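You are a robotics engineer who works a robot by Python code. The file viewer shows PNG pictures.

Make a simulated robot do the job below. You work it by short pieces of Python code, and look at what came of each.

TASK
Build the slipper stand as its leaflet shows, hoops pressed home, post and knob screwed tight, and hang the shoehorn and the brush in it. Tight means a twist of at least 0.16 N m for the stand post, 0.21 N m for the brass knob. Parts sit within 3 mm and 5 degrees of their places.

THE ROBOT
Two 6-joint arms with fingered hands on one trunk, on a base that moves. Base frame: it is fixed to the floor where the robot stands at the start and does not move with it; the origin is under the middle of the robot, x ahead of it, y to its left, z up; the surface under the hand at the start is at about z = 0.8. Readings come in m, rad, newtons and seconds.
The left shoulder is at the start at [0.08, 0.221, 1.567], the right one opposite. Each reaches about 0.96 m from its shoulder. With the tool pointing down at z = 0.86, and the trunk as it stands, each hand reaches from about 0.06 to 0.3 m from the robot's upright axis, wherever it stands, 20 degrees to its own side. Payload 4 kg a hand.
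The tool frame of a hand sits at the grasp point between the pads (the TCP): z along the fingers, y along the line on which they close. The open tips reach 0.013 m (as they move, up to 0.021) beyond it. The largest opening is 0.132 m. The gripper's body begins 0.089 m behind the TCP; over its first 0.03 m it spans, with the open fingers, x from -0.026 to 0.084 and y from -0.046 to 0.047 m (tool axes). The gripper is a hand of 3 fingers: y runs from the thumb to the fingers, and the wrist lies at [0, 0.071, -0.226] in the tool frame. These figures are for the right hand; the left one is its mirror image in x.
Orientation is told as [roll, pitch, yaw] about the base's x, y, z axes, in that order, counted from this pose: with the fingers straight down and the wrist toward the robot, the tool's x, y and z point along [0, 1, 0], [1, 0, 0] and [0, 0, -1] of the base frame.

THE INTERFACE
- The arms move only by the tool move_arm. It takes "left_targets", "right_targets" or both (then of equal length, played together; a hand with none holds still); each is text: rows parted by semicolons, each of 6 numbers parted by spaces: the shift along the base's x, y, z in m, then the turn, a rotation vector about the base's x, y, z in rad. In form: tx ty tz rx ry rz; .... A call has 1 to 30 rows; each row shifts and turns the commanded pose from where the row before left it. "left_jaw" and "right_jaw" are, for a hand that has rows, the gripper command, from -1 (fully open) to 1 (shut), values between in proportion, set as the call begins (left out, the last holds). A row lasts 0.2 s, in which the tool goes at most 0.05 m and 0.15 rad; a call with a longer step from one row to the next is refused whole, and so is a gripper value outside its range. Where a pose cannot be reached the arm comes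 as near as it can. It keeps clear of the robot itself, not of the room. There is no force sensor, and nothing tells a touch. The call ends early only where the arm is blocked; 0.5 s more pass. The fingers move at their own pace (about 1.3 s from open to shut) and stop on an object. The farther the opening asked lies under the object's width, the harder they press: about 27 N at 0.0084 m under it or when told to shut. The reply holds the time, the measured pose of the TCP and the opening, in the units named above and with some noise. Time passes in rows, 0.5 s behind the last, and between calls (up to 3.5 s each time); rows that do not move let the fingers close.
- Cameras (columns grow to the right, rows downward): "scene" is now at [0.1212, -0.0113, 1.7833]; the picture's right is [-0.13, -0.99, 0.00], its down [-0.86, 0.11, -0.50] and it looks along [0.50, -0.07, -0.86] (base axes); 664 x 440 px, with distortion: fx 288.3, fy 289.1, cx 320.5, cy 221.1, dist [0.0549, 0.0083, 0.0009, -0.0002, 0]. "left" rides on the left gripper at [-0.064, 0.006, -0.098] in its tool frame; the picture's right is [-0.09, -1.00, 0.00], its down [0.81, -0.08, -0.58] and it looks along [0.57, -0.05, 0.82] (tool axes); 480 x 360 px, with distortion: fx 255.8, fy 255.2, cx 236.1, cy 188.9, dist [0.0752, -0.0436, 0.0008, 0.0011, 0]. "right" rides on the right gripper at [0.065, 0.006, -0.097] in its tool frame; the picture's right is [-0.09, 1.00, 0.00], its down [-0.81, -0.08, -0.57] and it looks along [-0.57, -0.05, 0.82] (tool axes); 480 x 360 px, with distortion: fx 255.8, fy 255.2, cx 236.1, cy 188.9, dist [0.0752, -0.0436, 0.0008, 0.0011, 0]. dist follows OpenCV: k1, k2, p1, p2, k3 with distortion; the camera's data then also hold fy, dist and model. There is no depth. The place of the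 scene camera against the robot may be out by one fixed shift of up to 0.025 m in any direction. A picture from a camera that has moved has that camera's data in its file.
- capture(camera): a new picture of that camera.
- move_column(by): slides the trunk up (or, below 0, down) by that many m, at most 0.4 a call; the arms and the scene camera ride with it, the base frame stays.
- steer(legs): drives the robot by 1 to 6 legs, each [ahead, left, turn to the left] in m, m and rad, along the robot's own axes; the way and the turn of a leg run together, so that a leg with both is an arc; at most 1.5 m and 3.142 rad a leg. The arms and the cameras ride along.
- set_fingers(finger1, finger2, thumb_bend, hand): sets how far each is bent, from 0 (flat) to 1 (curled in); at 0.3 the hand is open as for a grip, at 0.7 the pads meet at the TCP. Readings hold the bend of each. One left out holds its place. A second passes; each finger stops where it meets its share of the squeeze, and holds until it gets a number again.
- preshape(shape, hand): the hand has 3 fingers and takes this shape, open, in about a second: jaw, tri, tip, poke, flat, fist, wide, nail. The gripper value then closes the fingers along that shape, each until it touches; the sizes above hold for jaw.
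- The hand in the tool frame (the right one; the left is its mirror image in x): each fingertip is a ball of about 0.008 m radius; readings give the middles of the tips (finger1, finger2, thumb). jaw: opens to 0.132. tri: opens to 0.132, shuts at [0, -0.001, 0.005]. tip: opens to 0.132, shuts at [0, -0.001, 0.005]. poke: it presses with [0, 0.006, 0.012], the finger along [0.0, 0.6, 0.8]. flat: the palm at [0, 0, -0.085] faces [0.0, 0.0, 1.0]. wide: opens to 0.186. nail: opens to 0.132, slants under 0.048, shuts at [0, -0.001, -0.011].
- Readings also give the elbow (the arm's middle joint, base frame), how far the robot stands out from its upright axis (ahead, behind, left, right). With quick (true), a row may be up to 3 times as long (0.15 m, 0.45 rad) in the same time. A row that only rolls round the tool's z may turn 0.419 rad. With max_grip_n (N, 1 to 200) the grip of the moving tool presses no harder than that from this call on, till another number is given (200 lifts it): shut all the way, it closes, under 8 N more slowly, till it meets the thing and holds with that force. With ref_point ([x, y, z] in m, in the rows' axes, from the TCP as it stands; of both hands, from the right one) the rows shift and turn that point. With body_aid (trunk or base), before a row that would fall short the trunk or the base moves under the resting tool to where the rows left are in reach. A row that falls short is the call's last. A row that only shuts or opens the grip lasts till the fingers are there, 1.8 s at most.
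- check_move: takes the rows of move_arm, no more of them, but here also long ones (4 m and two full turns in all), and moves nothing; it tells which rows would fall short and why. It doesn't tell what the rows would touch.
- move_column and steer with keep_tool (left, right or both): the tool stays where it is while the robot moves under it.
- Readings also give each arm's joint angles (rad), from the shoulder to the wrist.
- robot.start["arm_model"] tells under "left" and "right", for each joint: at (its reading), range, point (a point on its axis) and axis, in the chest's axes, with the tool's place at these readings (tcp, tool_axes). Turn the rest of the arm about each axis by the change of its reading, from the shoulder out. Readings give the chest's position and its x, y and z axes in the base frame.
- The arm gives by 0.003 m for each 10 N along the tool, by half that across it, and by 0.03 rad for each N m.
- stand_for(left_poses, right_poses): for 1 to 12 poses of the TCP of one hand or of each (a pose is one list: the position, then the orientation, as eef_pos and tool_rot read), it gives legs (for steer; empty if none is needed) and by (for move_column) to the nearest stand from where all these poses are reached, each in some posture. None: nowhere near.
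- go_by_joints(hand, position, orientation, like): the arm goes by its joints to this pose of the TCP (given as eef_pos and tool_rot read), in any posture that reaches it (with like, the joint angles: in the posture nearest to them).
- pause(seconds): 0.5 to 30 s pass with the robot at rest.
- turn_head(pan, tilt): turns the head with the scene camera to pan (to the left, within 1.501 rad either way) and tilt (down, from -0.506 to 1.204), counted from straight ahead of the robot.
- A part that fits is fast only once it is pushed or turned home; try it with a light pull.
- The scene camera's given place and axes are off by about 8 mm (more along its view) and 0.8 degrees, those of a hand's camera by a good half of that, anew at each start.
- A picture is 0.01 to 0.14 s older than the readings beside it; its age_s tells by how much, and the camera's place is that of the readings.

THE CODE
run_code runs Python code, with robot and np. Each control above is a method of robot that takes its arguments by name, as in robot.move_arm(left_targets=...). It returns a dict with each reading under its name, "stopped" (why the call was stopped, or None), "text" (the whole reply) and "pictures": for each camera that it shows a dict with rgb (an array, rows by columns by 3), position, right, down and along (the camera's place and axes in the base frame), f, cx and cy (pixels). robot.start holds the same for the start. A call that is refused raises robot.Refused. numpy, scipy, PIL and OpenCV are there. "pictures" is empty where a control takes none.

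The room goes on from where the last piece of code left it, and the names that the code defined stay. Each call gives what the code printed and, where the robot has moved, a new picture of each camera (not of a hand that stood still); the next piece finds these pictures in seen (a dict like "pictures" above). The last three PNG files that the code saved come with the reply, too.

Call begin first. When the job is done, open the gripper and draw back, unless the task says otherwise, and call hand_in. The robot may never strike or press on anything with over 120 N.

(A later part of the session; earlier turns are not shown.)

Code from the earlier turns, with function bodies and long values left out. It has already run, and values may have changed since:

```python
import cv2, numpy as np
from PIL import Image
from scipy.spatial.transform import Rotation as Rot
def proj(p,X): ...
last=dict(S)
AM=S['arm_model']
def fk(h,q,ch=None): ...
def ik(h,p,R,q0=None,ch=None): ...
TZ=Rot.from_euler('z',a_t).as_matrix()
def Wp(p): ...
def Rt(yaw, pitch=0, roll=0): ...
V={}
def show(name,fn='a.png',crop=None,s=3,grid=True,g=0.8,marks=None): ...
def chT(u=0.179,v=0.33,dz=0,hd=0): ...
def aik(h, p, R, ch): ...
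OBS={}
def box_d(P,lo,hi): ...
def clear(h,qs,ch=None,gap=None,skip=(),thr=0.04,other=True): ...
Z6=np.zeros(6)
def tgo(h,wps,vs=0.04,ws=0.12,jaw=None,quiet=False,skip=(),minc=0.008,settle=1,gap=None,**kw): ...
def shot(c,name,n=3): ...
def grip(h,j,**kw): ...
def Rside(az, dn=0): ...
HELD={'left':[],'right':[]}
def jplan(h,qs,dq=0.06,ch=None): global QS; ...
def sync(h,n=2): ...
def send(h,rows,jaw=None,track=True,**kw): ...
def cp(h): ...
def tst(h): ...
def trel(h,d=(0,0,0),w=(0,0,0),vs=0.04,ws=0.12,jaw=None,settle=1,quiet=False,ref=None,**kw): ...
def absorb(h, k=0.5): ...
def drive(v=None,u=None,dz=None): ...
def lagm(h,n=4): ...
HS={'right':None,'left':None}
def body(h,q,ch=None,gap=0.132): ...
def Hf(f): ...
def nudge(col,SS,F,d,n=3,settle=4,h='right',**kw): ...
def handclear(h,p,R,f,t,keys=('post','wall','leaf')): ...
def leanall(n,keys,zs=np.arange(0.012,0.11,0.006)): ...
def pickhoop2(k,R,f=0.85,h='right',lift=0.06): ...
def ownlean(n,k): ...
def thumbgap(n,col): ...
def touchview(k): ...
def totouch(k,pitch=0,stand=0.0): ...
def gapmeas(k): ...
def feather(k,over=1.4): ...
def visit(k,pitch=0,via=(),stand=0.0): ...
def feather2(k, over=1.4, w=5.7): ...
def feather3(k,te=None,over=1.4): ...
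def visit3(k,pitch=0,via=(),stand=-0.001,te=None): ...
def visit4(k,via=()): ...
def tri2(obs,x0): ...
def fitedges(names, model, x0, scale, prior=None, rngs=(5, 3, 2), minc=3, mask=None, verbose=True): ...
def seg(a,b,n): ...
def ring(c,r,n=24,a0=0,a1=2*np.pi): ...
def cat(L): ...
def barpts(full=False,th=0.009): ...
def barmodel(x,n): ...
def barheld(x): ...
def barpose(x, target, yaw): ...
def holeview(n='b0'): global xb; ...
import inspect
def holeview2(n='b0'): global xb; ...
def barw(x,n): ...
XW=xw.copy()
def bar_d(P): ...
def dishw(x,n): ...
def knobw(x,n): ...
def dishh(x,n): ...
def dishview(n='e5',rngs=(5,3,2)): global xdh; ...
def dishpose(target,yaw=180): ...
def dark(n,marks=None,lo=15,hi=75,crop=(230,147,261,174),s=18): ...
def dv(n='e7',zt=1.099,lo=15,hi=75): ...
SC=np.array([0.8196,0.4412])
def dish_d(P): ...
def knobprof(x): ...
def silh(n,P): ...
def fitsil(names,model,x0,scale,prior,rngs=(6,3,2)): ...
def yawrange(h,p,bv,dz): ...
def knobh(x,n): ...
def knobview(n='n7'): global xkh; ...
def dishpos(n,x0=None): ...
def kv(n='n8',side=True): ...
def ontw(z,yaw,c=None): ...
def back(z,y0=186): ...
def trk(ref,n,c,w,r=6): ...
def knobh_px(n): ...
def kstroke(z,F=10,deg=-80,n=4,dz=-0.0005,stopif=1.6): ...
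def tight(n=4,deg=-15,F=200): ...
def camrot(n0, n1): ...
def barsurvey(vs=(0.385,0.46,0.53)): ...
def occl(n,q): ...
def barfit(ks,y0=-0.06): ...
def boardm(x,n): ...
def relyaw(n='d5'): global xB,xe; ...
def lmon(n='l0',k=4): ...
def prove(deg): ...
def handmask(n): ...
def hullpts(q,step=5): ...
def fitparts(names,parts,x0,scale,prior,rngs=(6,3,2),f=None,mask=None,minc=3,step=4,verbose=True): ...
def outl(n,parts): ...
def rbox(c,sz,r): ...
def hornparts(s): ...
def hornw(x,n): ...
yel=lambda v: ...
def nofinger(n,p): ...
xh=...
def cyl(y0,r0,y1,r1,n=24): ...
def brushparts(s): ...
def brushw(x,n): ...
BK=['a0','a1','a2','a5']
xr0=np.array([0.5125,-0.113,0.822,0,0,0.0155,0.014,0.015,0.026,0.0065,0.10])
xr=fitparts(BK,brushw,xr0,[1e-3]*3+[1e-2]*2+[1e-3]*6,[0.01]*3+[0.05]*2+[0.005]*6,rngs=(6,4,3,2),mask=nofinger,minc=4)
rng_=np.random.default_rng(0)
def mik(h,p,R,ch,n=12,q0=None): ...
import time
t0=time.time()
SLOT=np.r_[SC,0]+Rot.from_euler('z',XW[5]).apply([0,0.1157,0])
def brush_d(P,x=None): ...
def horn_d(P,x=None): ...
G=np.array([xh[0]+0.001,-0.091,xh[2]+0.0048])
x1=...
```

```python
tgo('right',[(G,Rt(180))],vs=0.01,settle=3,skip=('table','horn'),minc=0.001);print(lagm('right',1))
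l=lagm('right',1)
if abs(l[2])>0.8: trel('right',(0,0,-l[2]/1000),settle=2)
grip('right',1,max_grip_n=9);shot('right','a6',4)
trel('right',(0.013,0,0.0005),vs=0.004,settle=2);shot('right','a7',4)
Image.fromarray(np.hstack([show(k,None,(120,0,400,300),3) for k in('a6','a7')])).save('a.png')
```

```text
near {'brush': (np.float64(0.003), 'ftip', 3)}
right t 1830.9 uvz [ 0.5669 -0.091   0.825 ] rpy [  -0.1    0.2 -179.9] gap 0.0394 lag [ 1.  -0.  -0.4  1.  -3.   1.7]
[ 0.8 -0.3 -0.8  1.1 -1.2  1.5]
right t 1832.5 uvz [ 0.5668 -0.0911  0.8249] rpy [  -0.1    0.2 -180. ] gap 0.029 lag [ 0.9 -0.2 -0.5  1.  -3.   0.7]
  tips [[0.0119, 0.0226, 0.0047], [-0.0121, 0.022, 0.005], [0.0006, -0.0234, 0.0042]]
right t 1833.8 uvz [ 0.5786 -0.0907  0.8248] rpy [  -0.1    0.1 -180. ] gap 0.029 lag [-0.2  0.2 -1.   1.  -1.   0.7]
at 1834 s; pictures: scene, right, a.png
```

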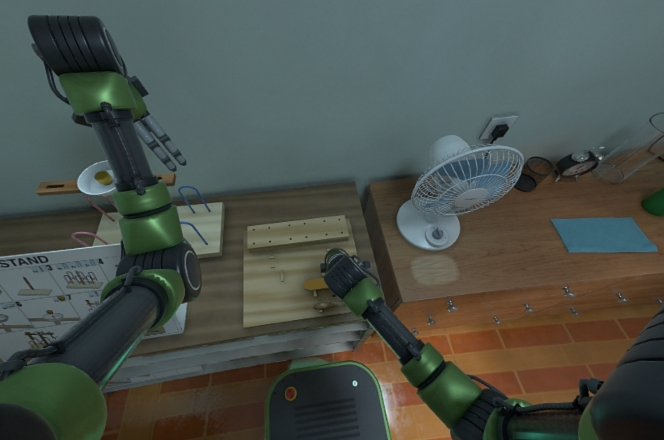

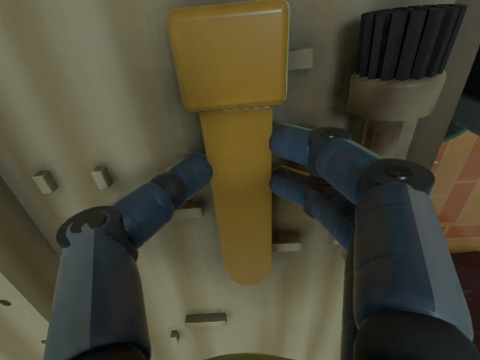

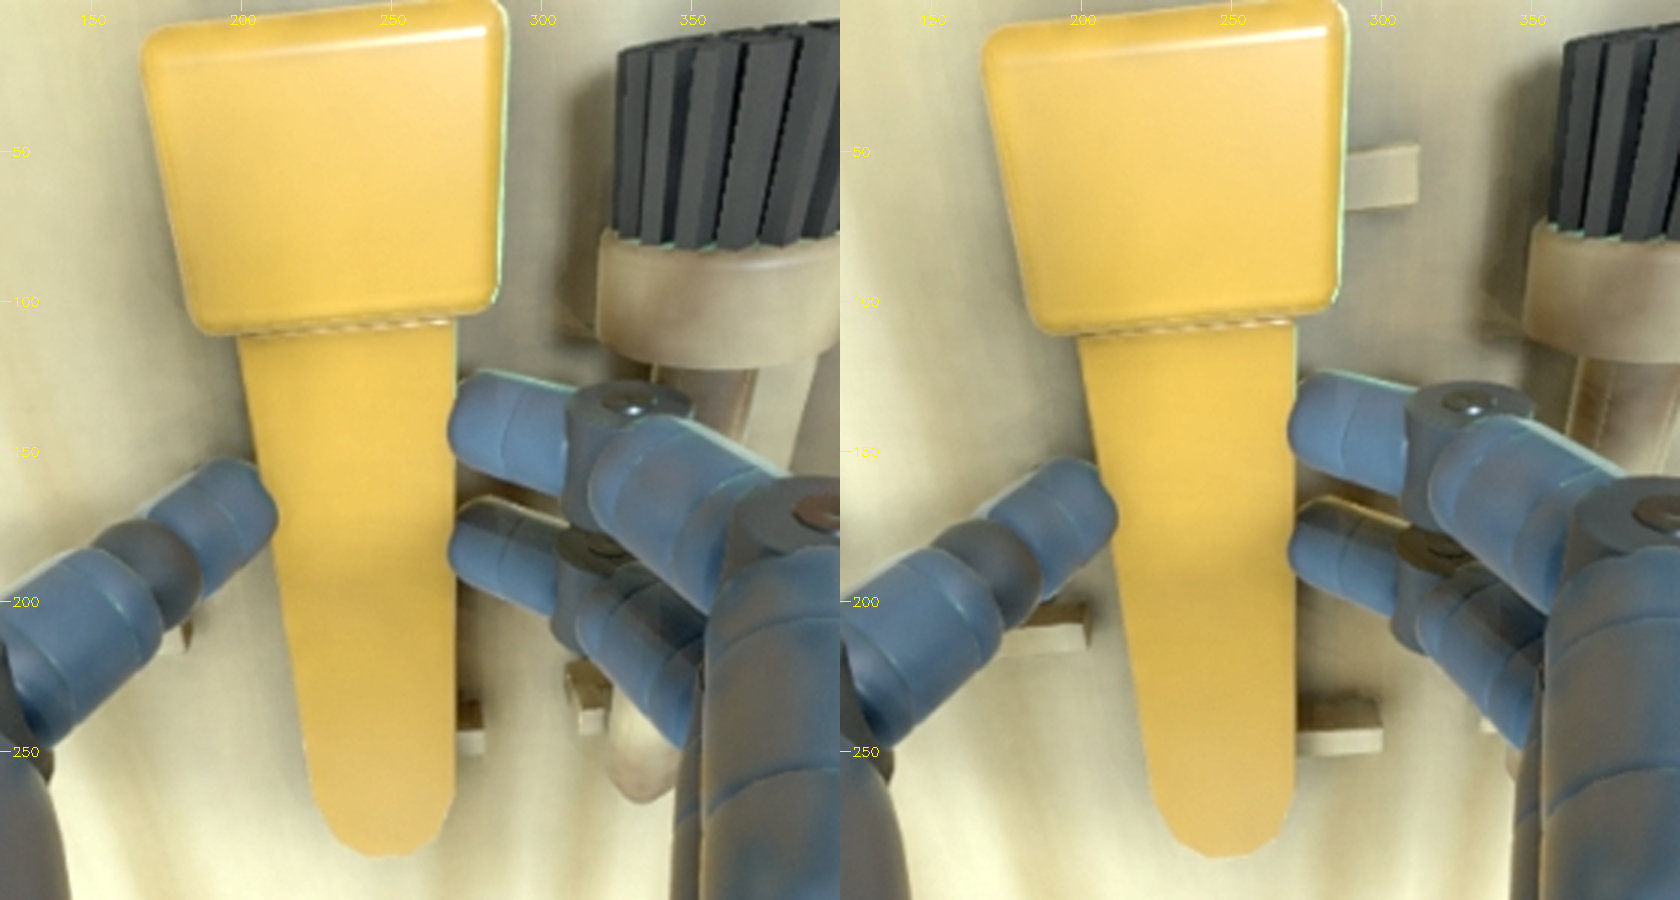

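```python
grip('right',0.36)
trel('right',(0,0,0.06),vs=0.015,settle=3);shot('right','a6',5)
x1=fitparts(['a6'],lambda x,n:hornw(np.r_[x[:2],xh[2],x[2],xh[4:]],n),xh[[0,1,3]]+[0.013,0,0],[1e-3,1e-3,1e-2],[0.01,0.01,0.05],f=yel);print(x1,xh[[0,1,3]]);xh[[0,1,3]]=x1
show('a6','a.png',s=2,marks=np.vstack([outl('a6',hornw(xh,'a6')),outl('a6',brushw(xr,'a6'))]))
GH=np.array([xh[0],xh[1]-0.0174,xh[2]+0.0048])
for dz in (-0.1,-0.05):
  for bv in (-0.08,-0.02,0.04,0.10,0.16):
    o=mik('right',GH,Rt(180),chT(0.183,bv,dz),8);print(dz,bv,[(round(m,2),np.round(q,2).tolist()) for m,q in o[:1]+o[-1:]])
```

```text
right t 1835.3 uvz [ 0.5787 -0.0907  0.825 ] rpy [  -0.1    0.2 -180. ] gap 0.0412 lag [-0.1  0.3 -0.8  1.  -3.   0.7]
  tips [[0.0123, 0.0285, 0.0062], [-0.0117, 0.0283, 0.0047], [0.0004, -0.0302, 0.0049]]
right t 1836.8 uvz [ 0.5791 -0.0904  0.8861] rpy [  -0.1    0.2 -179.9] gap 0.0417 lag [ 0.3  0.6  0.3  1.  -3.   1.7]
n 127 res 0.2
[ 0.5789 -0.1214 -0.012 ] [ 0.5648 -0.1212  0.0014]
-0.1 -0.08 [(np.float64(0.57), [-0.58, -0.22, 0.0, 1.78, -0.43, -0.99, -2.43]), (np.float64(0.15), [-0.58, -0.22, 0.0, 1.78, 2.71, 0.99, 0.71])]
-0.1 -0.02 [(np.float64(0.36), [-0.39, -0.29, 0.0, 1.84, -0.31, -0.91, -2.64]), (np.float64(0.03), [-0.39, -0.29, 0.0, 1.84, 2.83, 0.91, 0.5])]
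-0.1 0.04 [(np.float64(0.08), [-0.17, -0.33, 0.0, 1.87, -0.14, -0.85, -2.92]), (np.float64(0.08), [-0.17, -0.33, 0.0, 1.87, -0.14, -0.85, -2.92])]
-0.1 0.1 []
-0.1 0.16 [(np.float64(0.26), [0.3, -0.31, 0.0, 1.85, 0.25, -0.88, 2.75]), (np.float64(0.26), [0.3, -0.31, 0.0, 1.85, 0.25, -0.88, 2.75])]
-0.05 -0.08 [(np.float64(0.65), [-0.58, -0.19, 0.0, 1.6, -0.48, -0.86, -2.35]), (np.float64(0.2), [-0.58, -0.19, 0.0, 1.6, 2.66, 0.86, 0.79])]
-0.05 -0.02 [(np.float64(0.07), [-0.39, -0.26, 0.0, 1.67, 2.79, 0.78, 0.56]), (np.float64(0.07), [-0.39, -0.26, 0.0, 1.67, 2.79, 0.78, 0.56])]
-0.05 0.04 []
-0.05 0.1 []
-0.05 0.16 [(np.float64(0.01), [0.3, -0.28, 0.0, 1.68, -2.86, 0.75, -0.45]), (np.float64(0.01), [0.3, -0.28, 0.0, 1.68, -2.86, 0.75, -0.45])]
at 1837 s; pictures: scene, right, a.png
```

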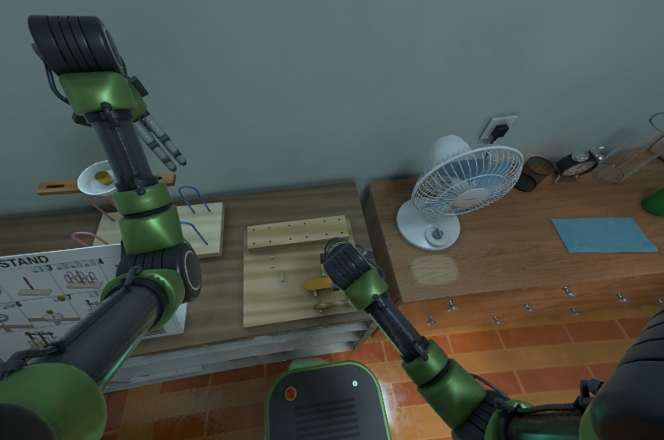

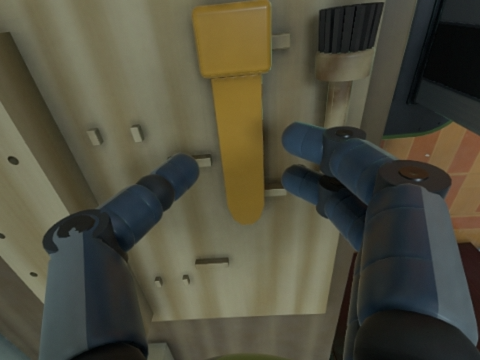

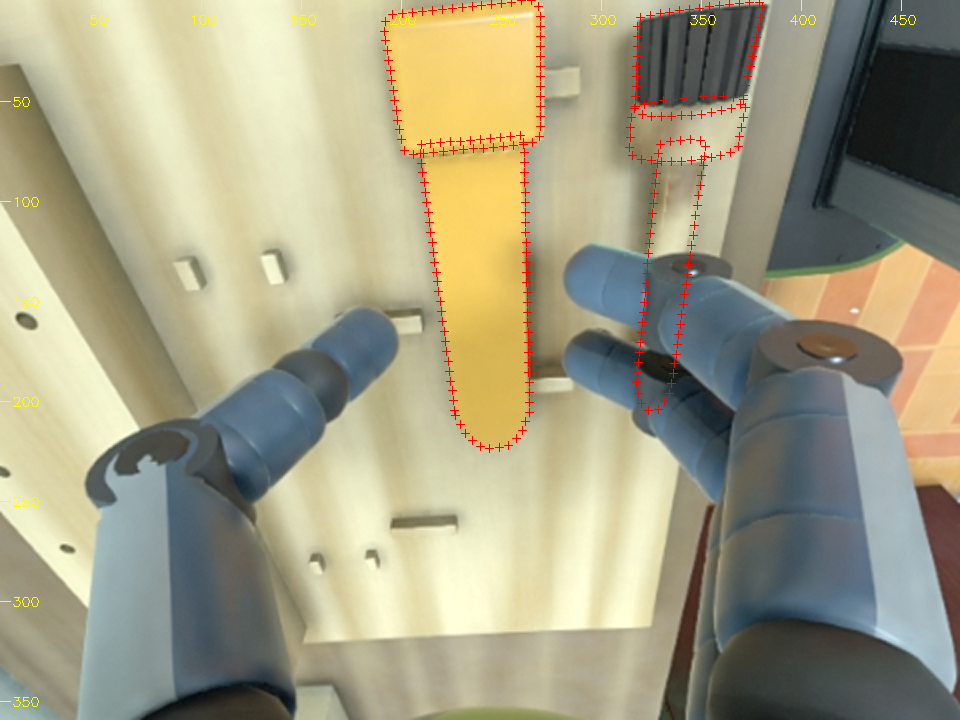

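```python
def Rfin(th,az=None):
    az=np.degrees(XW[5]) if az is None else az
    return Rot.from_euler('z',np.radians(az)).as_matrix()@Rt(270,-90+th)
for bv in (0.47,0.53,0.58):
  for dz in (-0.1,-0.03):
    for th in (0,6,10,14):
        ch=chT(0.183,bv,dz);out=[]
        for z in (1.101,1.24):
            R=Rfin(th);p=np.r_[SLOT[:2],z]-R[:,2]*0.0048
            q,e,m=ik('right',Wp(p),TZ@R,[-0.45,0.1,0,1.8,0.6,-0.5,1.1],ch);HS['right']=(0.57,0.57);cl=clear('right',[q],ch,other=False,thr=0.04);HS['right']=None
            out.append('e%.3f q%s %s'%(e,np.round(q[[3,4,5,6]],2),' '.join('%s:%s %.0f'%(k,v[1],v[0]*1000) for k,v in cl.items())))
        print(bv,dz,th,' || '.join(out))
```

```text
0.47 -0.1 0 e0.000 q[ 1.61  0.29 -0.13  1.29] leaf:flange -9 bar:fmid -1 dish:fmid 17 || e0.000 q[ 1.93  0.07 -0.52  1.51] 
0.47 -0.1 6 e0.000 q[ 1.68  0.15 -0.28  1.49] leaf:flange 8 bar:ftip -0 dish:fmid 17 || e0.000 q[ 1.97  0.07 -0.67  1.58] 
0.47 -0.1 10 e0.000 q[ 1.71  0.13 -0.37  1.55] leaf:flange 20 bar:ftip -0 dish:fmid 18 || e0.000 q[ 1.99  0.07 -0.77  1.63] 
0.47 -0.1 14 e0.000 q[ 1.74  0.13 -0.47  1.6 ] leaf:flange 31 bar:ftip -0 dish:fmid 18 || e0.000 q[ 2.    0.08 -0.86  1.67] 
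0.47 -0.03 0 e0.000 q[ 1.39 -0.4   0.09  1.97] leaf:flange -9 bar:fmid -1 dish:fmid 17 || e0.000 q[ 1.79  0.12 -0.32  1.46] 
0.47 -0.03 6 e0.000 q[ 1.47  0.54 -0.08  1.1 ] leaf:flange 8 bar:ftip -0 dish:fmid 17 || e0.000 q[ 1.84  0.09 -0.47  1.56] 
0.47 -0.03 10 e0.000 q[ 1.51  0.28 -0.17  1.4 ] leaf:flange 20 bar:ftip -0 dish:fmid 18 || e0.000 q[ 1.87  0.09 -0.57  1.6 ] 
0.47 -0.03 14 e0.000 q[ 1.55  0.23 -0.27  1.5 ] leaf:flange 31 bar:ftip -0 dish:fmid 18 || e0.000 q[ 1.89  0.1  -0.66  1.64] 
0.53 -0.1 0 e0.000 q[ 1.71  0.88 -0.21  0.7 ] leaf:flange -9 bar:fmid -1 dish:fmid 17 || e0.000 q[ 2.03  0.31 -0.56  1.31] 
0.53 -0.1 6 e0.000 q[ 1.77  0.54 -0.33  1.11] leaf:flange 8 bar:ftip -0 dish:fmid 17 || e0.000 q[ 2.07  0.26 -0.71  1.43] 
0.53 -0.1 10 e0.000 q[ 1.81  0.44 -0.42  1.26] leaf:flange 20 bar:ftip -0 dish:fmid 18 || e0.000 q[ 2.09  0.24 -0.81  1.49] 
0.53 -0.1 14 e0.000 q[ 1.84  0.38 -0.52  1.36] leaf:flange 31 bar:ftip -0 dish:fmid 18 || e0.000 q[ 2.1   0.24 -0.91  1.55] 
0.53 -0.03 0 e0.000 q[ 1.49  1.97 -0.18 -0.4 ] leaf:flange -9 bar:fmid -1 dish:fmid 17 || e0.000 q[ 1.89  0.47 -0.37  1.13] 
0.53 -0.03 6 e0.000 q[ 1.57  1.11 -0.19  0.52] leaf:flange 8 bar:ftip -0 dish:fmid 17 || e0.000 q[ 1.94  0.35 -0.51  1.32] 
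0.53 -0.03 10 e0.000 q[ 1.61  0.77 -0.25  0.91] leaf:flange 20 bar:ftip -0 dish:fmid 18 || e0.000 q[ 1.97  0.31 -0.61  1.41] 
0.53 -0.03 14 e0.000 q[ 1.65  0.59 -0.34  1.13] leaf:flange 31 bar:ftip -0 dish:fmid 18 || e0.000 q[ 1.99  0.29 -0.71  1.47] 
0.58 -0.1 0 e0.000 q[ 1.77  1.13 -0.32  0.47] leaf:flange -9 bar:fmid -1 dish:fmid 17 || e0.000 q[ 2.1   0.51 -0.61  1.14] 
0.58 -0.1 6 e0.000 q[ 1.84  0.8  -0.41  0.86] leaf:flange 8 bar:ftip -0 dish:fmid 17 || e0.000 q[ 2.13  0.43 -0.76  1.29] 
0.58 -0.1 10 e0.000 q[ 1.87  0.67 -0.49  1.04] leaf:flange 20 bar:ftip -0 dish:fmid 18 || e0.000 q[ 2.15  0.4  -0.85  1.37] 
0.58 -0.1 14 e0.000 q[ 1.9   0.58 -0.58  1.17] leaf:flange 31 bar:ftip -0 dish:fmid 18 || e0.000 q[ 2.17  0.38 -0.95  1.44] 
0.58 -0.03 0 e0.000 q[ 1.55  1.79 -0.29 -0.22] leaf:flange -9 bar:fmid -1 dish:fmid 17 || e0.000 q[ 1.95  0.72 -0.44  0.9 ] 
0.58 -0.03 6 e0.000 q[ 1.63  1.28 -0.3   0.35] leaf:flange 8 bar:ftip -0 dish:fmid 17 || e0.000 q[ 2.    0.56 -0.57  1.13] 
0.58 -0.03 10 e0.000 q[ 1.68  1.01 -0.35  0.66] leaf:flange 20 bar:ftip -0 dish:fmid 18 || e0.000 q[ 2.03  0.5  -0.66  1.24] 
0.58 -0.03 14 e0.000 q[ 1.71  0.82 -0.42  0.89] leaf:flange 31 bar:ftip -0 dish:fmid 18 || e0.000 q[ 2.05  0.45 -0.75  1.33]
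at 1837 s; pictures: none, as the robot has not moved
```

```python
TH=9
def Rpick(yawrad,th): return Rot.from_euler('z',yawrad).as_matrix()@Rt(180,0,th)
Rp=Rpick(xh[3],TH);Rh=Rot.from_euler('z',xh[3]).as_matrix()
GH=xh[:3]+Rh@np.array([0.0007,-0.0174,0.0004])-Rp[:,2]*0.0048
print(GH,handclear('right',GH,Rp,0.55,0.55,('brush','horn','table')))
tgo('right',[(GH-Rp[:,2]*0.06,Rp)],settle=1,jaw=0.2)
tgo('right',[(GH-Rp[:,2]*0.03,Rp)],settle=3,skip=('table',),minc=0.002);print(absorb('right',0.7));shot('right','a6',5)
x1=fitparts(['a6'],lambda x,n:hornw(np.r_[x[:2],xh[2],x[2],xh[4:]],n),xh[[0,1,3]],[1e-3,1e-3,1e-2],[0.01,0.01,0.05],f=yel);print(x1,xh[[0,1,3]])
show('a6','a.png',s=2,marks=np.vstack([outl('a6',hornw(xh,'a6')),outl('a6',brushw(xr,'a6'))]))
```

```text
[ 0.5794 -0.1396  0.8257] {'brush': (1.8, 'fmid'), 'horn': (3.5, 'ftip'), 'table': (5.9, 'ftip')}
right t 1837.9 uvz [ 0.5801 -0.1487  0.8843] rpy [ -9.4  -0.2 179.3] gap 0.0523 lag [ 0.8  0.3 -0.7  7.   2.9 -0.3]
near {'brush': (np.float64(0.015), 'ftip', 0), 'horn': (np.float64(0.018), 'ftip', 0)}
right t 1838.8 uvz [ 0.5782 -0.1448  0.8545] rpy [ -9.4  -0.2 179.3] gap 0.0523 lag [-1.1 -0.5 -0.8  7.   2.9 -0.3]
[-0.7867 -1.0335 -0.425   5.5053  2.2572  0.0706]
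n 99 res 0.3
[ 0.5782 -0.1225 -0.0088] [ 0.5789 -0.1214 -0.012 ]
at 1839 s; pictures: scene, right, a.png
```

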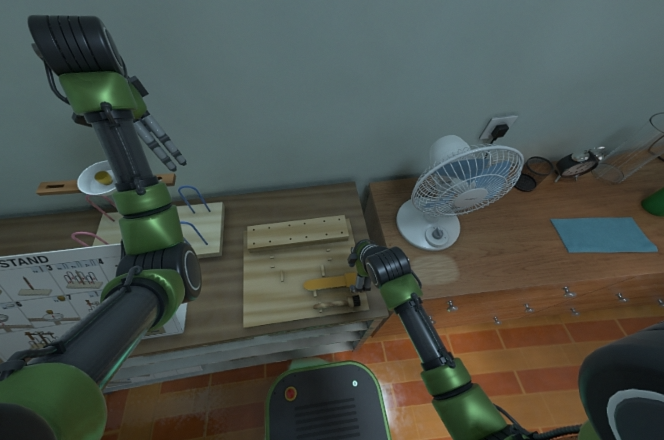

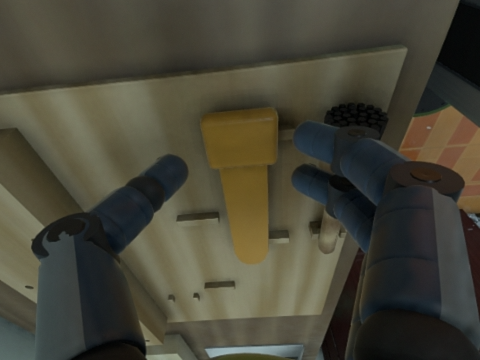

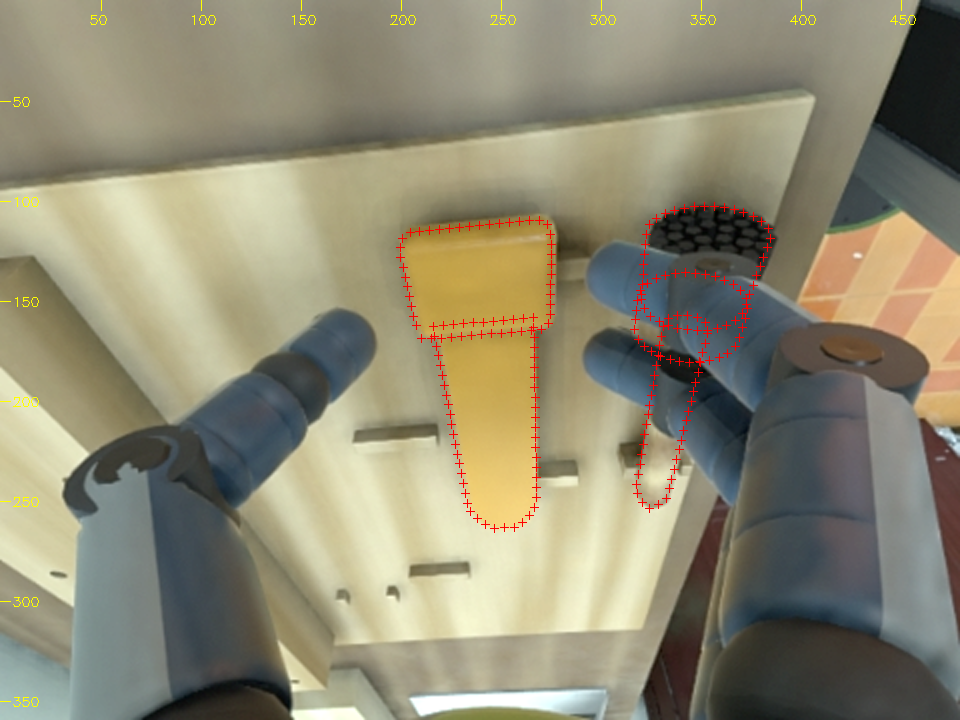

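```python
xh[[0,1]]=0.5*(xh[[0,1]]+x1[:2])
GH=xh[:3]+Rh@np.array([0.0007,-0.0174,0.0004])-Rp[:,2]*0.0048
send('right',[Z6],jaw=0.255);send('right',[Z6]);tst('right')
tgo('right',[(GH,Rp)],vs=0.01,settle=3,skip=('table','horn'),minc=0.0005);l=lagm('right',1);print(l)
if np.abs(l[:3]).max()>0.9: trel('right',-l[:3]/1000,settle=2)
shot('right','a6',4)
grip('right',1,max_grip_n=22);shot('right','a7',4)
trel('right',(0,0,0.02),vs=0.008,settle=2);shot('right','a8',4)
Image.fromarray(np.hstack([show(k,None,(140,80,380,360),2.7) for k in('a6','a7','a8')])).save('a.png')
```

```text
right t 1839.7 uvz [ 0.5782 -0.145   0.8546] rpy [ -9.1  -0.1 179.3] gap 0.0485 lag [-0.6  0.1 -0.4 -1.9 -0.6 -0.3]
near {'brush': (np.float64(0.002), 'ftip', 2)}
right t 1841.0 uvz [ 0.5789 -0.1405  0.8251] rpy [ -8.8  -0.1 179.2] gap 0.0492 lag [-0.1 -0.3 -0.6 -4.   2.  -1.3]
[ 0.  -0.1 -0.4 -4.   1.1  0.3]
right t 1842.5 uvz [ 0.5788 -0.1403  0.8252] rpy [ -8.8  -0.1 179.2] gap 0.0398 lag [-0.3 -0.2 -0.5 -4.   2.  -1.3]
  tips [[0.0132, 0.0283, 0.0045], [-0.0133, 0.0278, 0.0052], [0.0007, -0.0271, 0.0035]]
right t 1843.6 uvz [ 0.5808 -0.1394  0.8439] rpy [ -8.8  -0.1 179.2] gap 0.0398 lag [ 1.7  0.8 -1.8 -4.   2.  -1.3]
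at 1844 s; pictures: scene, right, a.png
```

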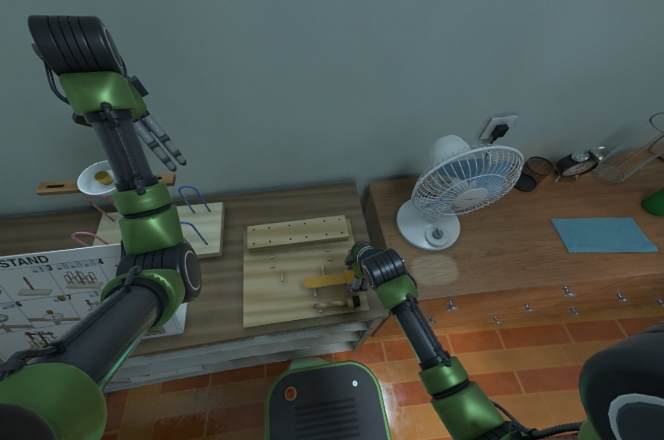

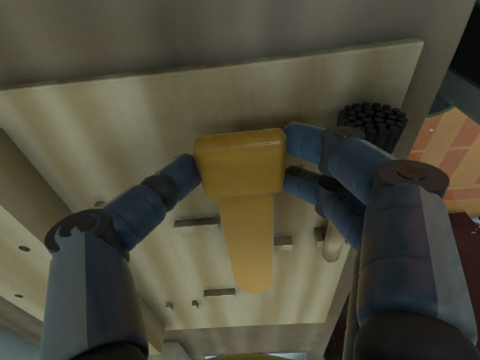

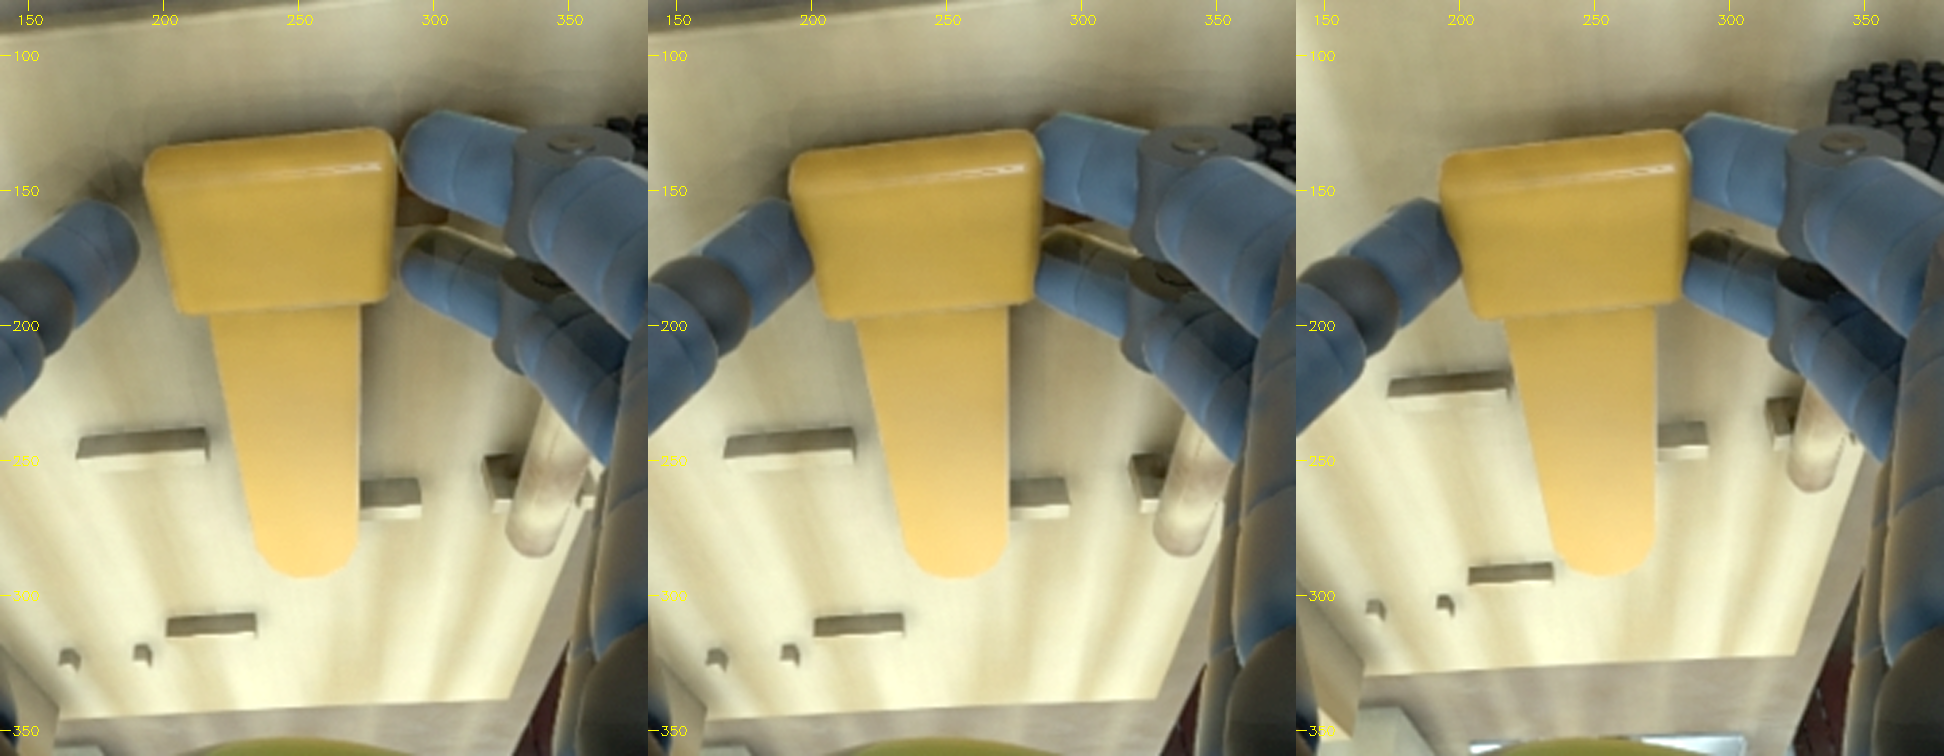

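```python
t,R=V['a7']['tool'];HP=R.T@(xh[:3]-t);HR=R.T@Rot.from_rotvec([xh[4],0,xh[3]]).as_matrix();HPARTS=hornparts(xh[5:]);xi=np.zeros(6)
def inhand(x): return HP+x[:3],HR@Rot.from_rotvec(x[3:6]).as_matrix()
def heldw(x,n):
    t,R=V[n]['tool'] if V[n]['cam']=='right' else V[n]['rtool'];p,Q=inhand(x);return [t+(p+P@Q.T)@R.T for P in HPARTS]
def hview(n='a8',f=yel,show_=True,rngs=(4,2),mask=None,pr=1):
    global xi
    shot('right',n,4);xi=fitparts([n],heldw,xi,[1e-3]*3+[1e-2]*3,[0.002*pr]*3+[0.03*pr]*3,rngs=rngs,f=f,verbose=False,mask=mask)
    t,R=V[n]['tool'];p,Q=inhand(xi);sh=t+R@p;ax=R@Q[:,1];print('in hand',(xi*1000).round(1),'shoulder',sh,'tip',sh+ax*HLEN,'axis',ax.round(3),'lag',lagm('right',1)[:3])
    return sh,ax
HLEN=0.128
hview()
p,Q=inhand(xi);HELD['right']=[(p+Q@np.array([a,y,0]),0.004) for a in(-0.013,0,0.013) for y in np.linspace(0,0.125,14)]
del OBS['horn']
tgo('right',[(np.array([0.58,-0.13,0.92]),Rp),(np.array([0.60,-0.10,1.02]),Rt(180)),(np.array([0.64,-0.06,1.10]),Rt(170))],settle=1,skip=('table',),minc=0.004)
q0=np.array(last['right_joint angles']);print(q0)
CAR=(np.array([0.76,0.0,1.28]),Rfin(TH))
qc,e,m=ik('right',Wp(CAR[0]),TZ@CAR[1],[-0.45,0.1,0,2.1,0.3,-0.8,1.4]);print(qc,e,m)
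rows=jplan('right',[qc])
for q in QS[::8]+[QS[-1]]:
    pp,RR=fk('right',q);pp=TZ.T@pp;RR=TZ.T@RR;print(q.round(2),pp.round(3),'tip',(pp+RR@(p+Q[:,1]*0.128)).round(3))
```

```text
in hand [-0.3  0.1 -0.2 -1.1 -0.2  0.6] shoulder [ 0.5802 -0.1203  0.8396] tip [0.5818 0.0077 0.8387] axis [ 0.012  1.    -0.007] lag [ 1.6  1.4 -1.5]
right t 1846.0 uvz [ 0.6387 -0.0598  1.0997] rpy [  0.2   0.  170.4] gap 0.0395 lag [-1.3  0.2 -0.3 -2.9  0.5  6.2]
[-0.562  0.169  0.     2.208 -0.456 -1.789 -2.653]
[-0.5588  0.0687  0.      2.2937  0.1539 -0.919   1.5649] 4.381476108727428e-12 0.2719334290207116
jplan rows 71 {'otherarm': (np.float64(0.07), 'held', 13)}
[-0.56  0.17  0.    2.21 -0.45 -1.78 -2.59] [ 0.637 -0.051  1.103] tip [0.666 0.091 1.081]
[-0.56  0.16  0.    2.22 -0.38 -1.68 -2.12] [0.66  0.007 1.118] tip [0.726 0.132 1.154]
[-0.56  0.14  0.    2.23 -0.31 -1.58 -1.64] [0.685 0.053 1.154] tip [0.776 0.134 1.236]
[-0.56  0.13  0.    2.24 -0.24 -1.48 -1.17] [0.709 0.08  1.203] tip [0.813 0.097 1.306]
[-0.56  0.12  0.    2.25 -0.17 -1.38 -0.69] [0.73  0.084 1.254] tip [0.836 0.034 1.343]
[-0.56  0.11  0.    2.26 -0.1  -1.29 -0.22] [0.747 0.068 1.295] tip [ 0.845 -0.032  1.339]
[-0.56  0.1   0.    2.27 -0.04 -1.19  0.26] [0.759 0.04  1.317] tip [ 0.842 -0.078  1.296]
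[-0.56  0.09  0.    2.28  0.03 -1.09  0.73] [0.765 0.013 1.317] tip [ 0.826 -0.087  1.229]
[-0.56  0.08  0.    2.29  0.1  -0.99  1.21] [ 0.765 -0.002  1.299] tip [ 0.796 -0.052  1.165]
[-0.56  0.07  0.    2.29  0.15 -0.92  1.56] [0.76 0.   1.28] tip [ 0.765 -0.001  1.134]
at 1846 s; pictures: scene, right
```

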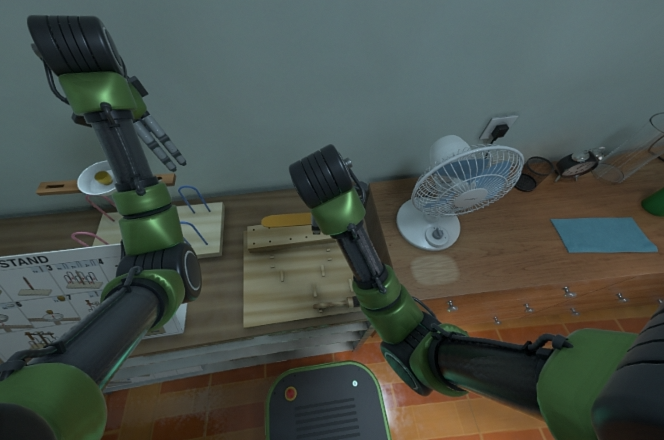

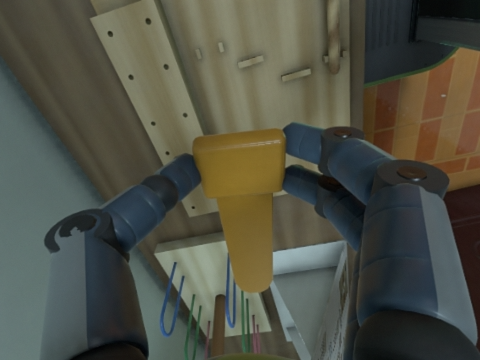

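```python
sync('right',1);rows=jplan('right',[qc])
r=send('right',rows+[Z6]*2);tst('right');print(last['right_joint angles']);hview()
show('a8','a.png',s=2,marks=outl('a8',heldw(xi,'a8')))
```

```text
jplan rows 71 {'otherarm': (np.float64(0.07), 'held', 13)}
right t 1862.6 uvz [ 0.7667 -0.001   1.2776] rpy [ 81.   -0.  -91.8] gap 0.0393 lag [-0.5 -0.4  0.6  2.5  1.2  2. ]
[-0.56, 0.068, 0.0, 2.293, 0.148, -0.918, 1.566]
in hand [ 0.1 -0.9 -0.5  5.6  1.1 -2.6] shoulder [ 0.7706 -0.0006  1.2599] tip [ 0.7701 -0.0003  1.1319] axis [-0.004  0.002 -1.   ] lag [-0.9 -0.2  0.9]
at 1863 s; pictures: scene, right, a.png
```

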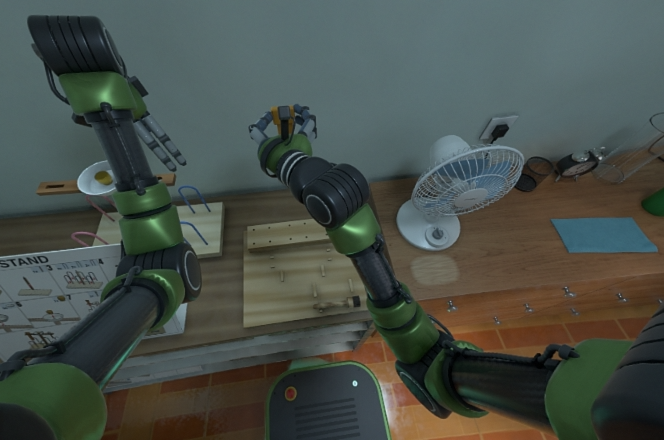

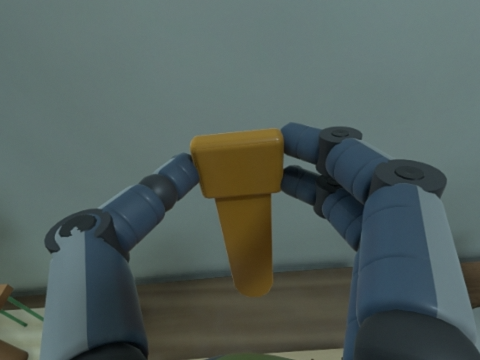

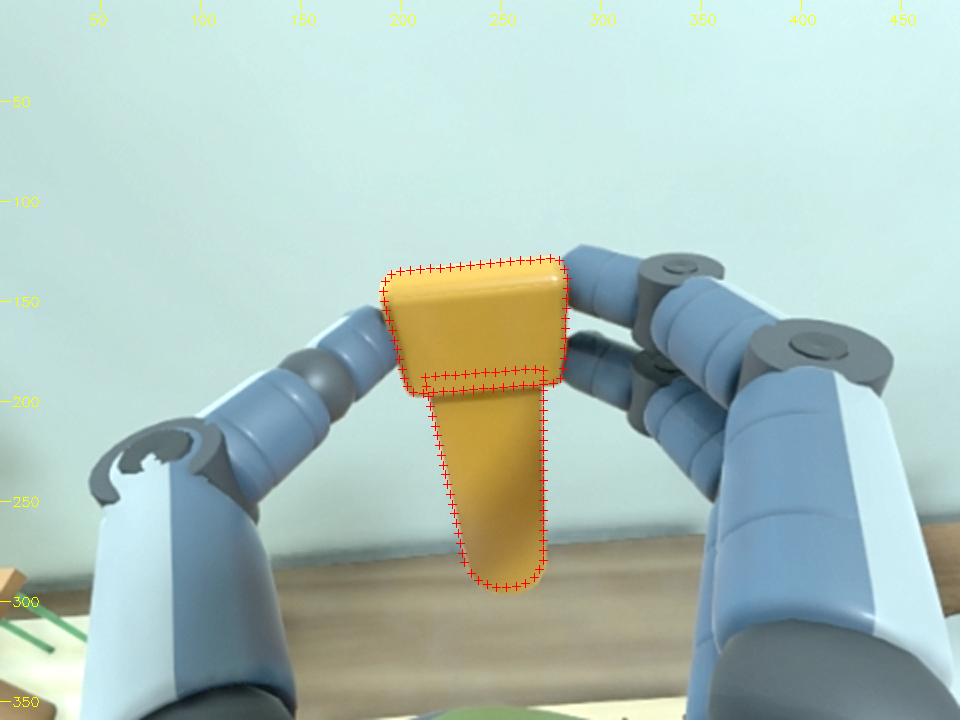

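```python
trel('right',(-0.015,0,0.01),settle=1)
drive(v=0.525)
tst('right');tst('left')
tgo('left',[(np.array([0.835,0.77,1.17]),Rt(-165,0,-14))],settle=2)
def itempose(sh,yaw=None,lean=(0,0)):
    # hand pose that puts the item's shoulder at sh, axis straight down, width along the bar
    yaw=XW[5] if yaw is None else yaw;p,Q=inhand(xi)
    Rw=Rot.from_rotvec([lean[0],lean[1],0]).as_matrix()@Rot.from_euler('z',yaw).as_matrix()@np.array([[0,0,-1],[1,0,0],[0,-1,0.]])
    R=Rw@Q.T;return np.array(sh)-R@p,R
print(np.degrees(Rot.from_matrix(itempose([0,0,0])[1]@cp('right')[1].T).as_rotvec()))
shot('left','l0',4);show('l0','a.png',s=2)
```

```text
right t 1863.6 uvz [ 0.7517 -0.0016  1.2874] rpy [ 81.   -0.  -91.8] gap 0.0393 lag [-0.5 -1.1  0.4  2.5  1.2  2. ]
base [0.1806 0.5226 1.4688] heading -0.27
right t 1868.3 uvz [0.7511 0.5392 1.2888] rpy [ 80.8   0.1 -91.8] gap 0.0393 lag [ 0.1 -0.6  0.3  0.1  1.  -1. ]
left t 1868.3 uvz [0.8183 0.8125 1.1881] rpy [   5.1   -3.2 -147.8] gap 0.1308 lag [-0.5 -0.6 -0.6  1.4  0.8  1.2]
left t 1869.8 uvz [0.8338 0.7712 1.1713] rpy [  13.6   -3.6 -165.5] gap 0.1308 lag [-1.2  1.2  1.3 -1.7 -0.1 -0.6]
[-0.285  -0.3475  0.0429]
at 1870 s; pictures: scene, right, left, a.png
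```

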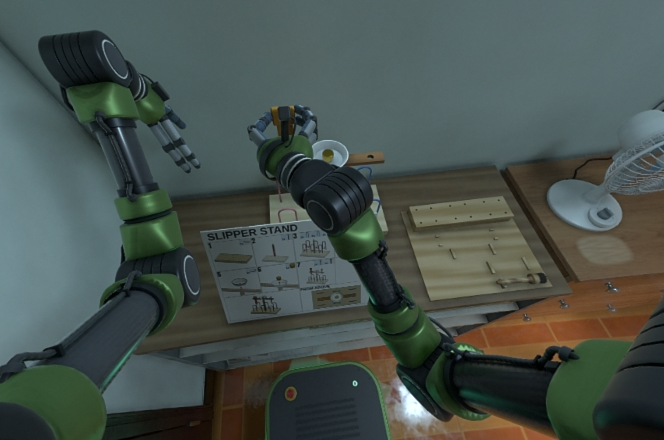

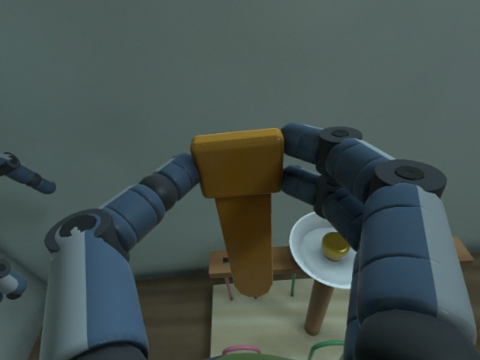

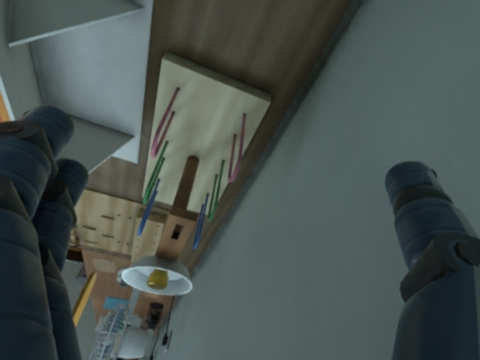

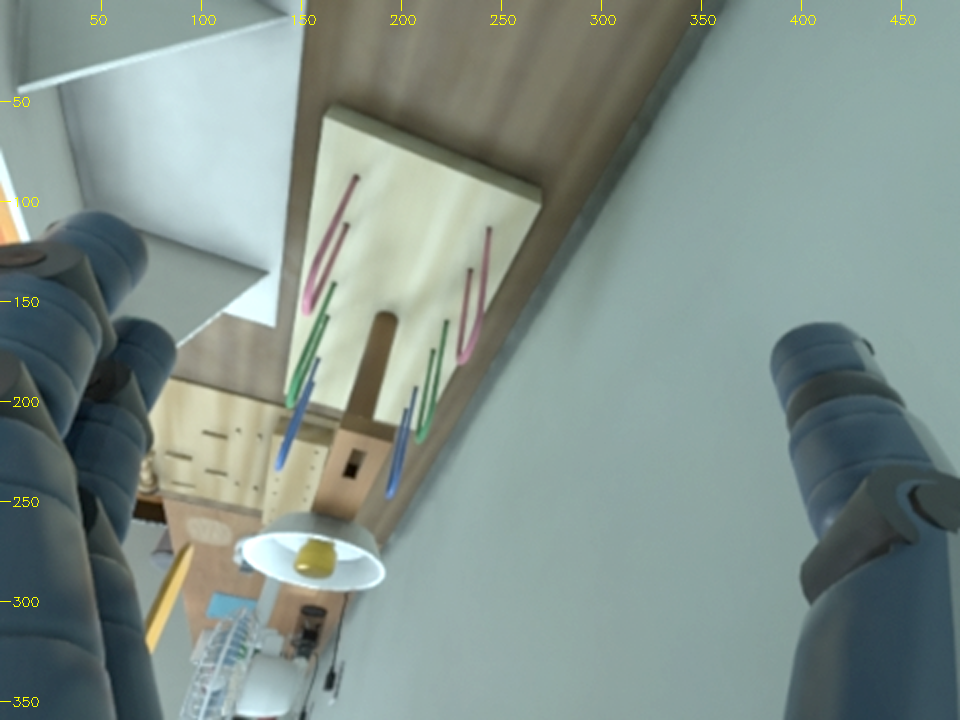

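```python
tgo('left',[(np.array([0.83,0.735,1.16]),Rt(-168,0,-14))],settle=1)
ZB=1.0812
tgo('right',[itempose(np.r_[SLOT[:2],ZB+0.128+0.04])],vs=0.02,settle=3);print(absorb('right',0.7))
tgo('right',[itempose(np.r_[SLOT[:2],ZB+0.128+0.010])],vs=0.01,settle=3,minc=0.002)
def slotpts(z=ZB):
    Rb=Rot.from_euler('z',XW[5]).as_matrix();return np.array([np.r_[SLOT[:2],z]+Rb@np.array([a*0.0045,b*0.0187,0]) for a in(-1,1) for b in(-1,1)])
def both(cr=(205,255,300,335),cl=None):
    sh,ax=hview();shot('left','l0',6);V['l0']['rtool']=V['a8']['tool'];tip=sh+ax*HLEN
    a=show('a8',None,cr,8,marks=np.vstack([proj(V['a8'],slotpts()),outl('a8',heldw(xi,'a8'))]))
    c=proj(V['l0'],np.r_[SLOT[:2],ZB][None])[0];b=show('l0',None,(int(c[0])-32,int(c[1])-28,int(c[0])+32,int(c[1])+36),10,marks=np.vstack([proj(V['l0'],slotpts()),proj(V['l0'],np.array([tip,tip-ax*0.02]))]))
    Image.fromarray(np.hstack([a,b])).save('a.png')
both()
```

```text
left t 1870.6 uvz [0.828  0.7364 1.162 ] rpy [  13.6   -2.8 -168.3] gap 0.1308 lag [-2.   1.4  2.   1.7 -2.   1.2]
near {'bar': (np.float64(0.038), 'held', 3)}
right t 1872.0 uvz [0.819  0.5555 1.267 ] rpy [ 81.3   0.2 -91.8] gap 0.0393 lag [ 0.4 -1.2 -0.2  5.8 -1.9 -1.8]
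[-0.1358 -1.2705  0.716   4.7397 -2.3303 -2.0278]
near {'bar': (np.float64(0.008), 'held', 3)}
right t 1873.5 uvz [0.8187 0.5562 1.2352] rpy [ 81.4  -0.3 -91.8] gap 0.0389 lag [ 0.1 -0.6 -2.  -2.2 -2.7 -2.7]
in hand [ 0.3 -0.7 -0.5  6.9  1.2 -1.7] shoulder [0.8233 0.5564 1.2178] tip [0.8234 0.5559 1.0898] axis [ 0.001 -0.004 -1.   ] lag [ 0.2 -0.2 -1.6]
at 1874 s; pictures: scene, right, left, a.png
```

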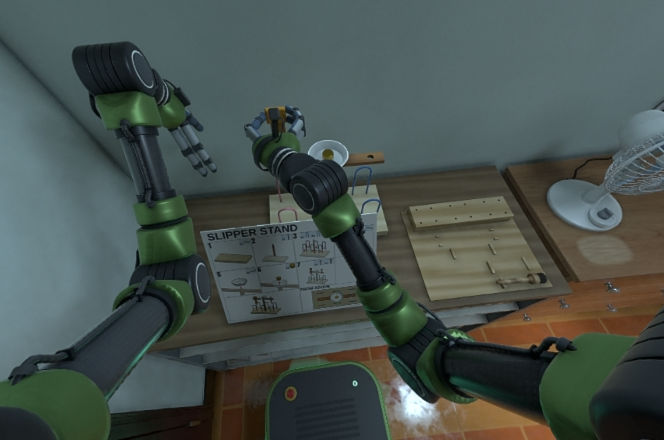

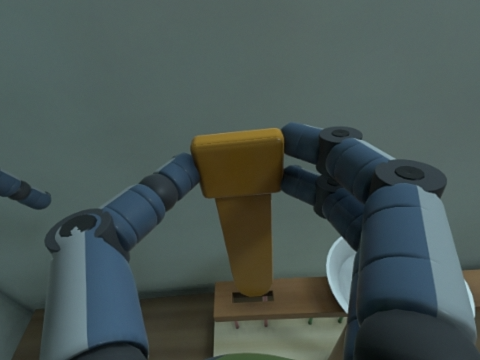

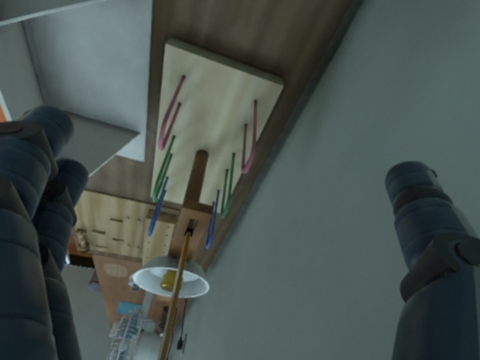

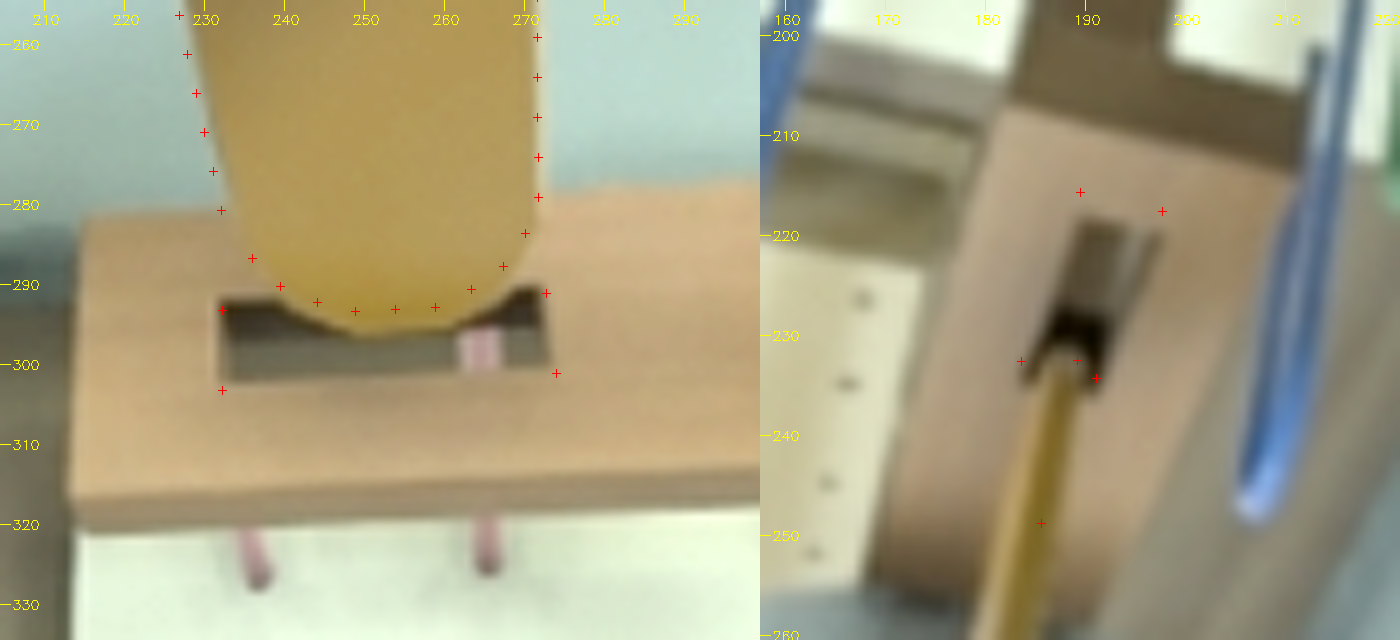

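```python
trel('right',(0.0016,0.0006,-0.005),settle=3,quiet=True);both()
Image.open('a.png').save('b.png')
trel('right',(0,0,-0.010),vs=0.005,settle=3,quiet=True);both()
```

```text
in hand [ 0.3 -0.7 -0.5  6.9  1.2 -1.7] shoulder [0.8246 0.5576 1.2131] tip [0.8245 0.5567 1.0851] axis [-0.001 -0.007 -1.   ] lag [-0.   0.4 -1.3]
in hand [ 0.3 -0.7 -0.5  6.9  1.2 -1.7] shoulder [0.8237 0.5576 1.2029] tip [0.8235 0.5568 1.0749] axis [-0.001 -0.007 -1.   ] lag [-0.9  0.4 -1.5]
at 1876 s; pictures: scene, right, b.png, a.png
```

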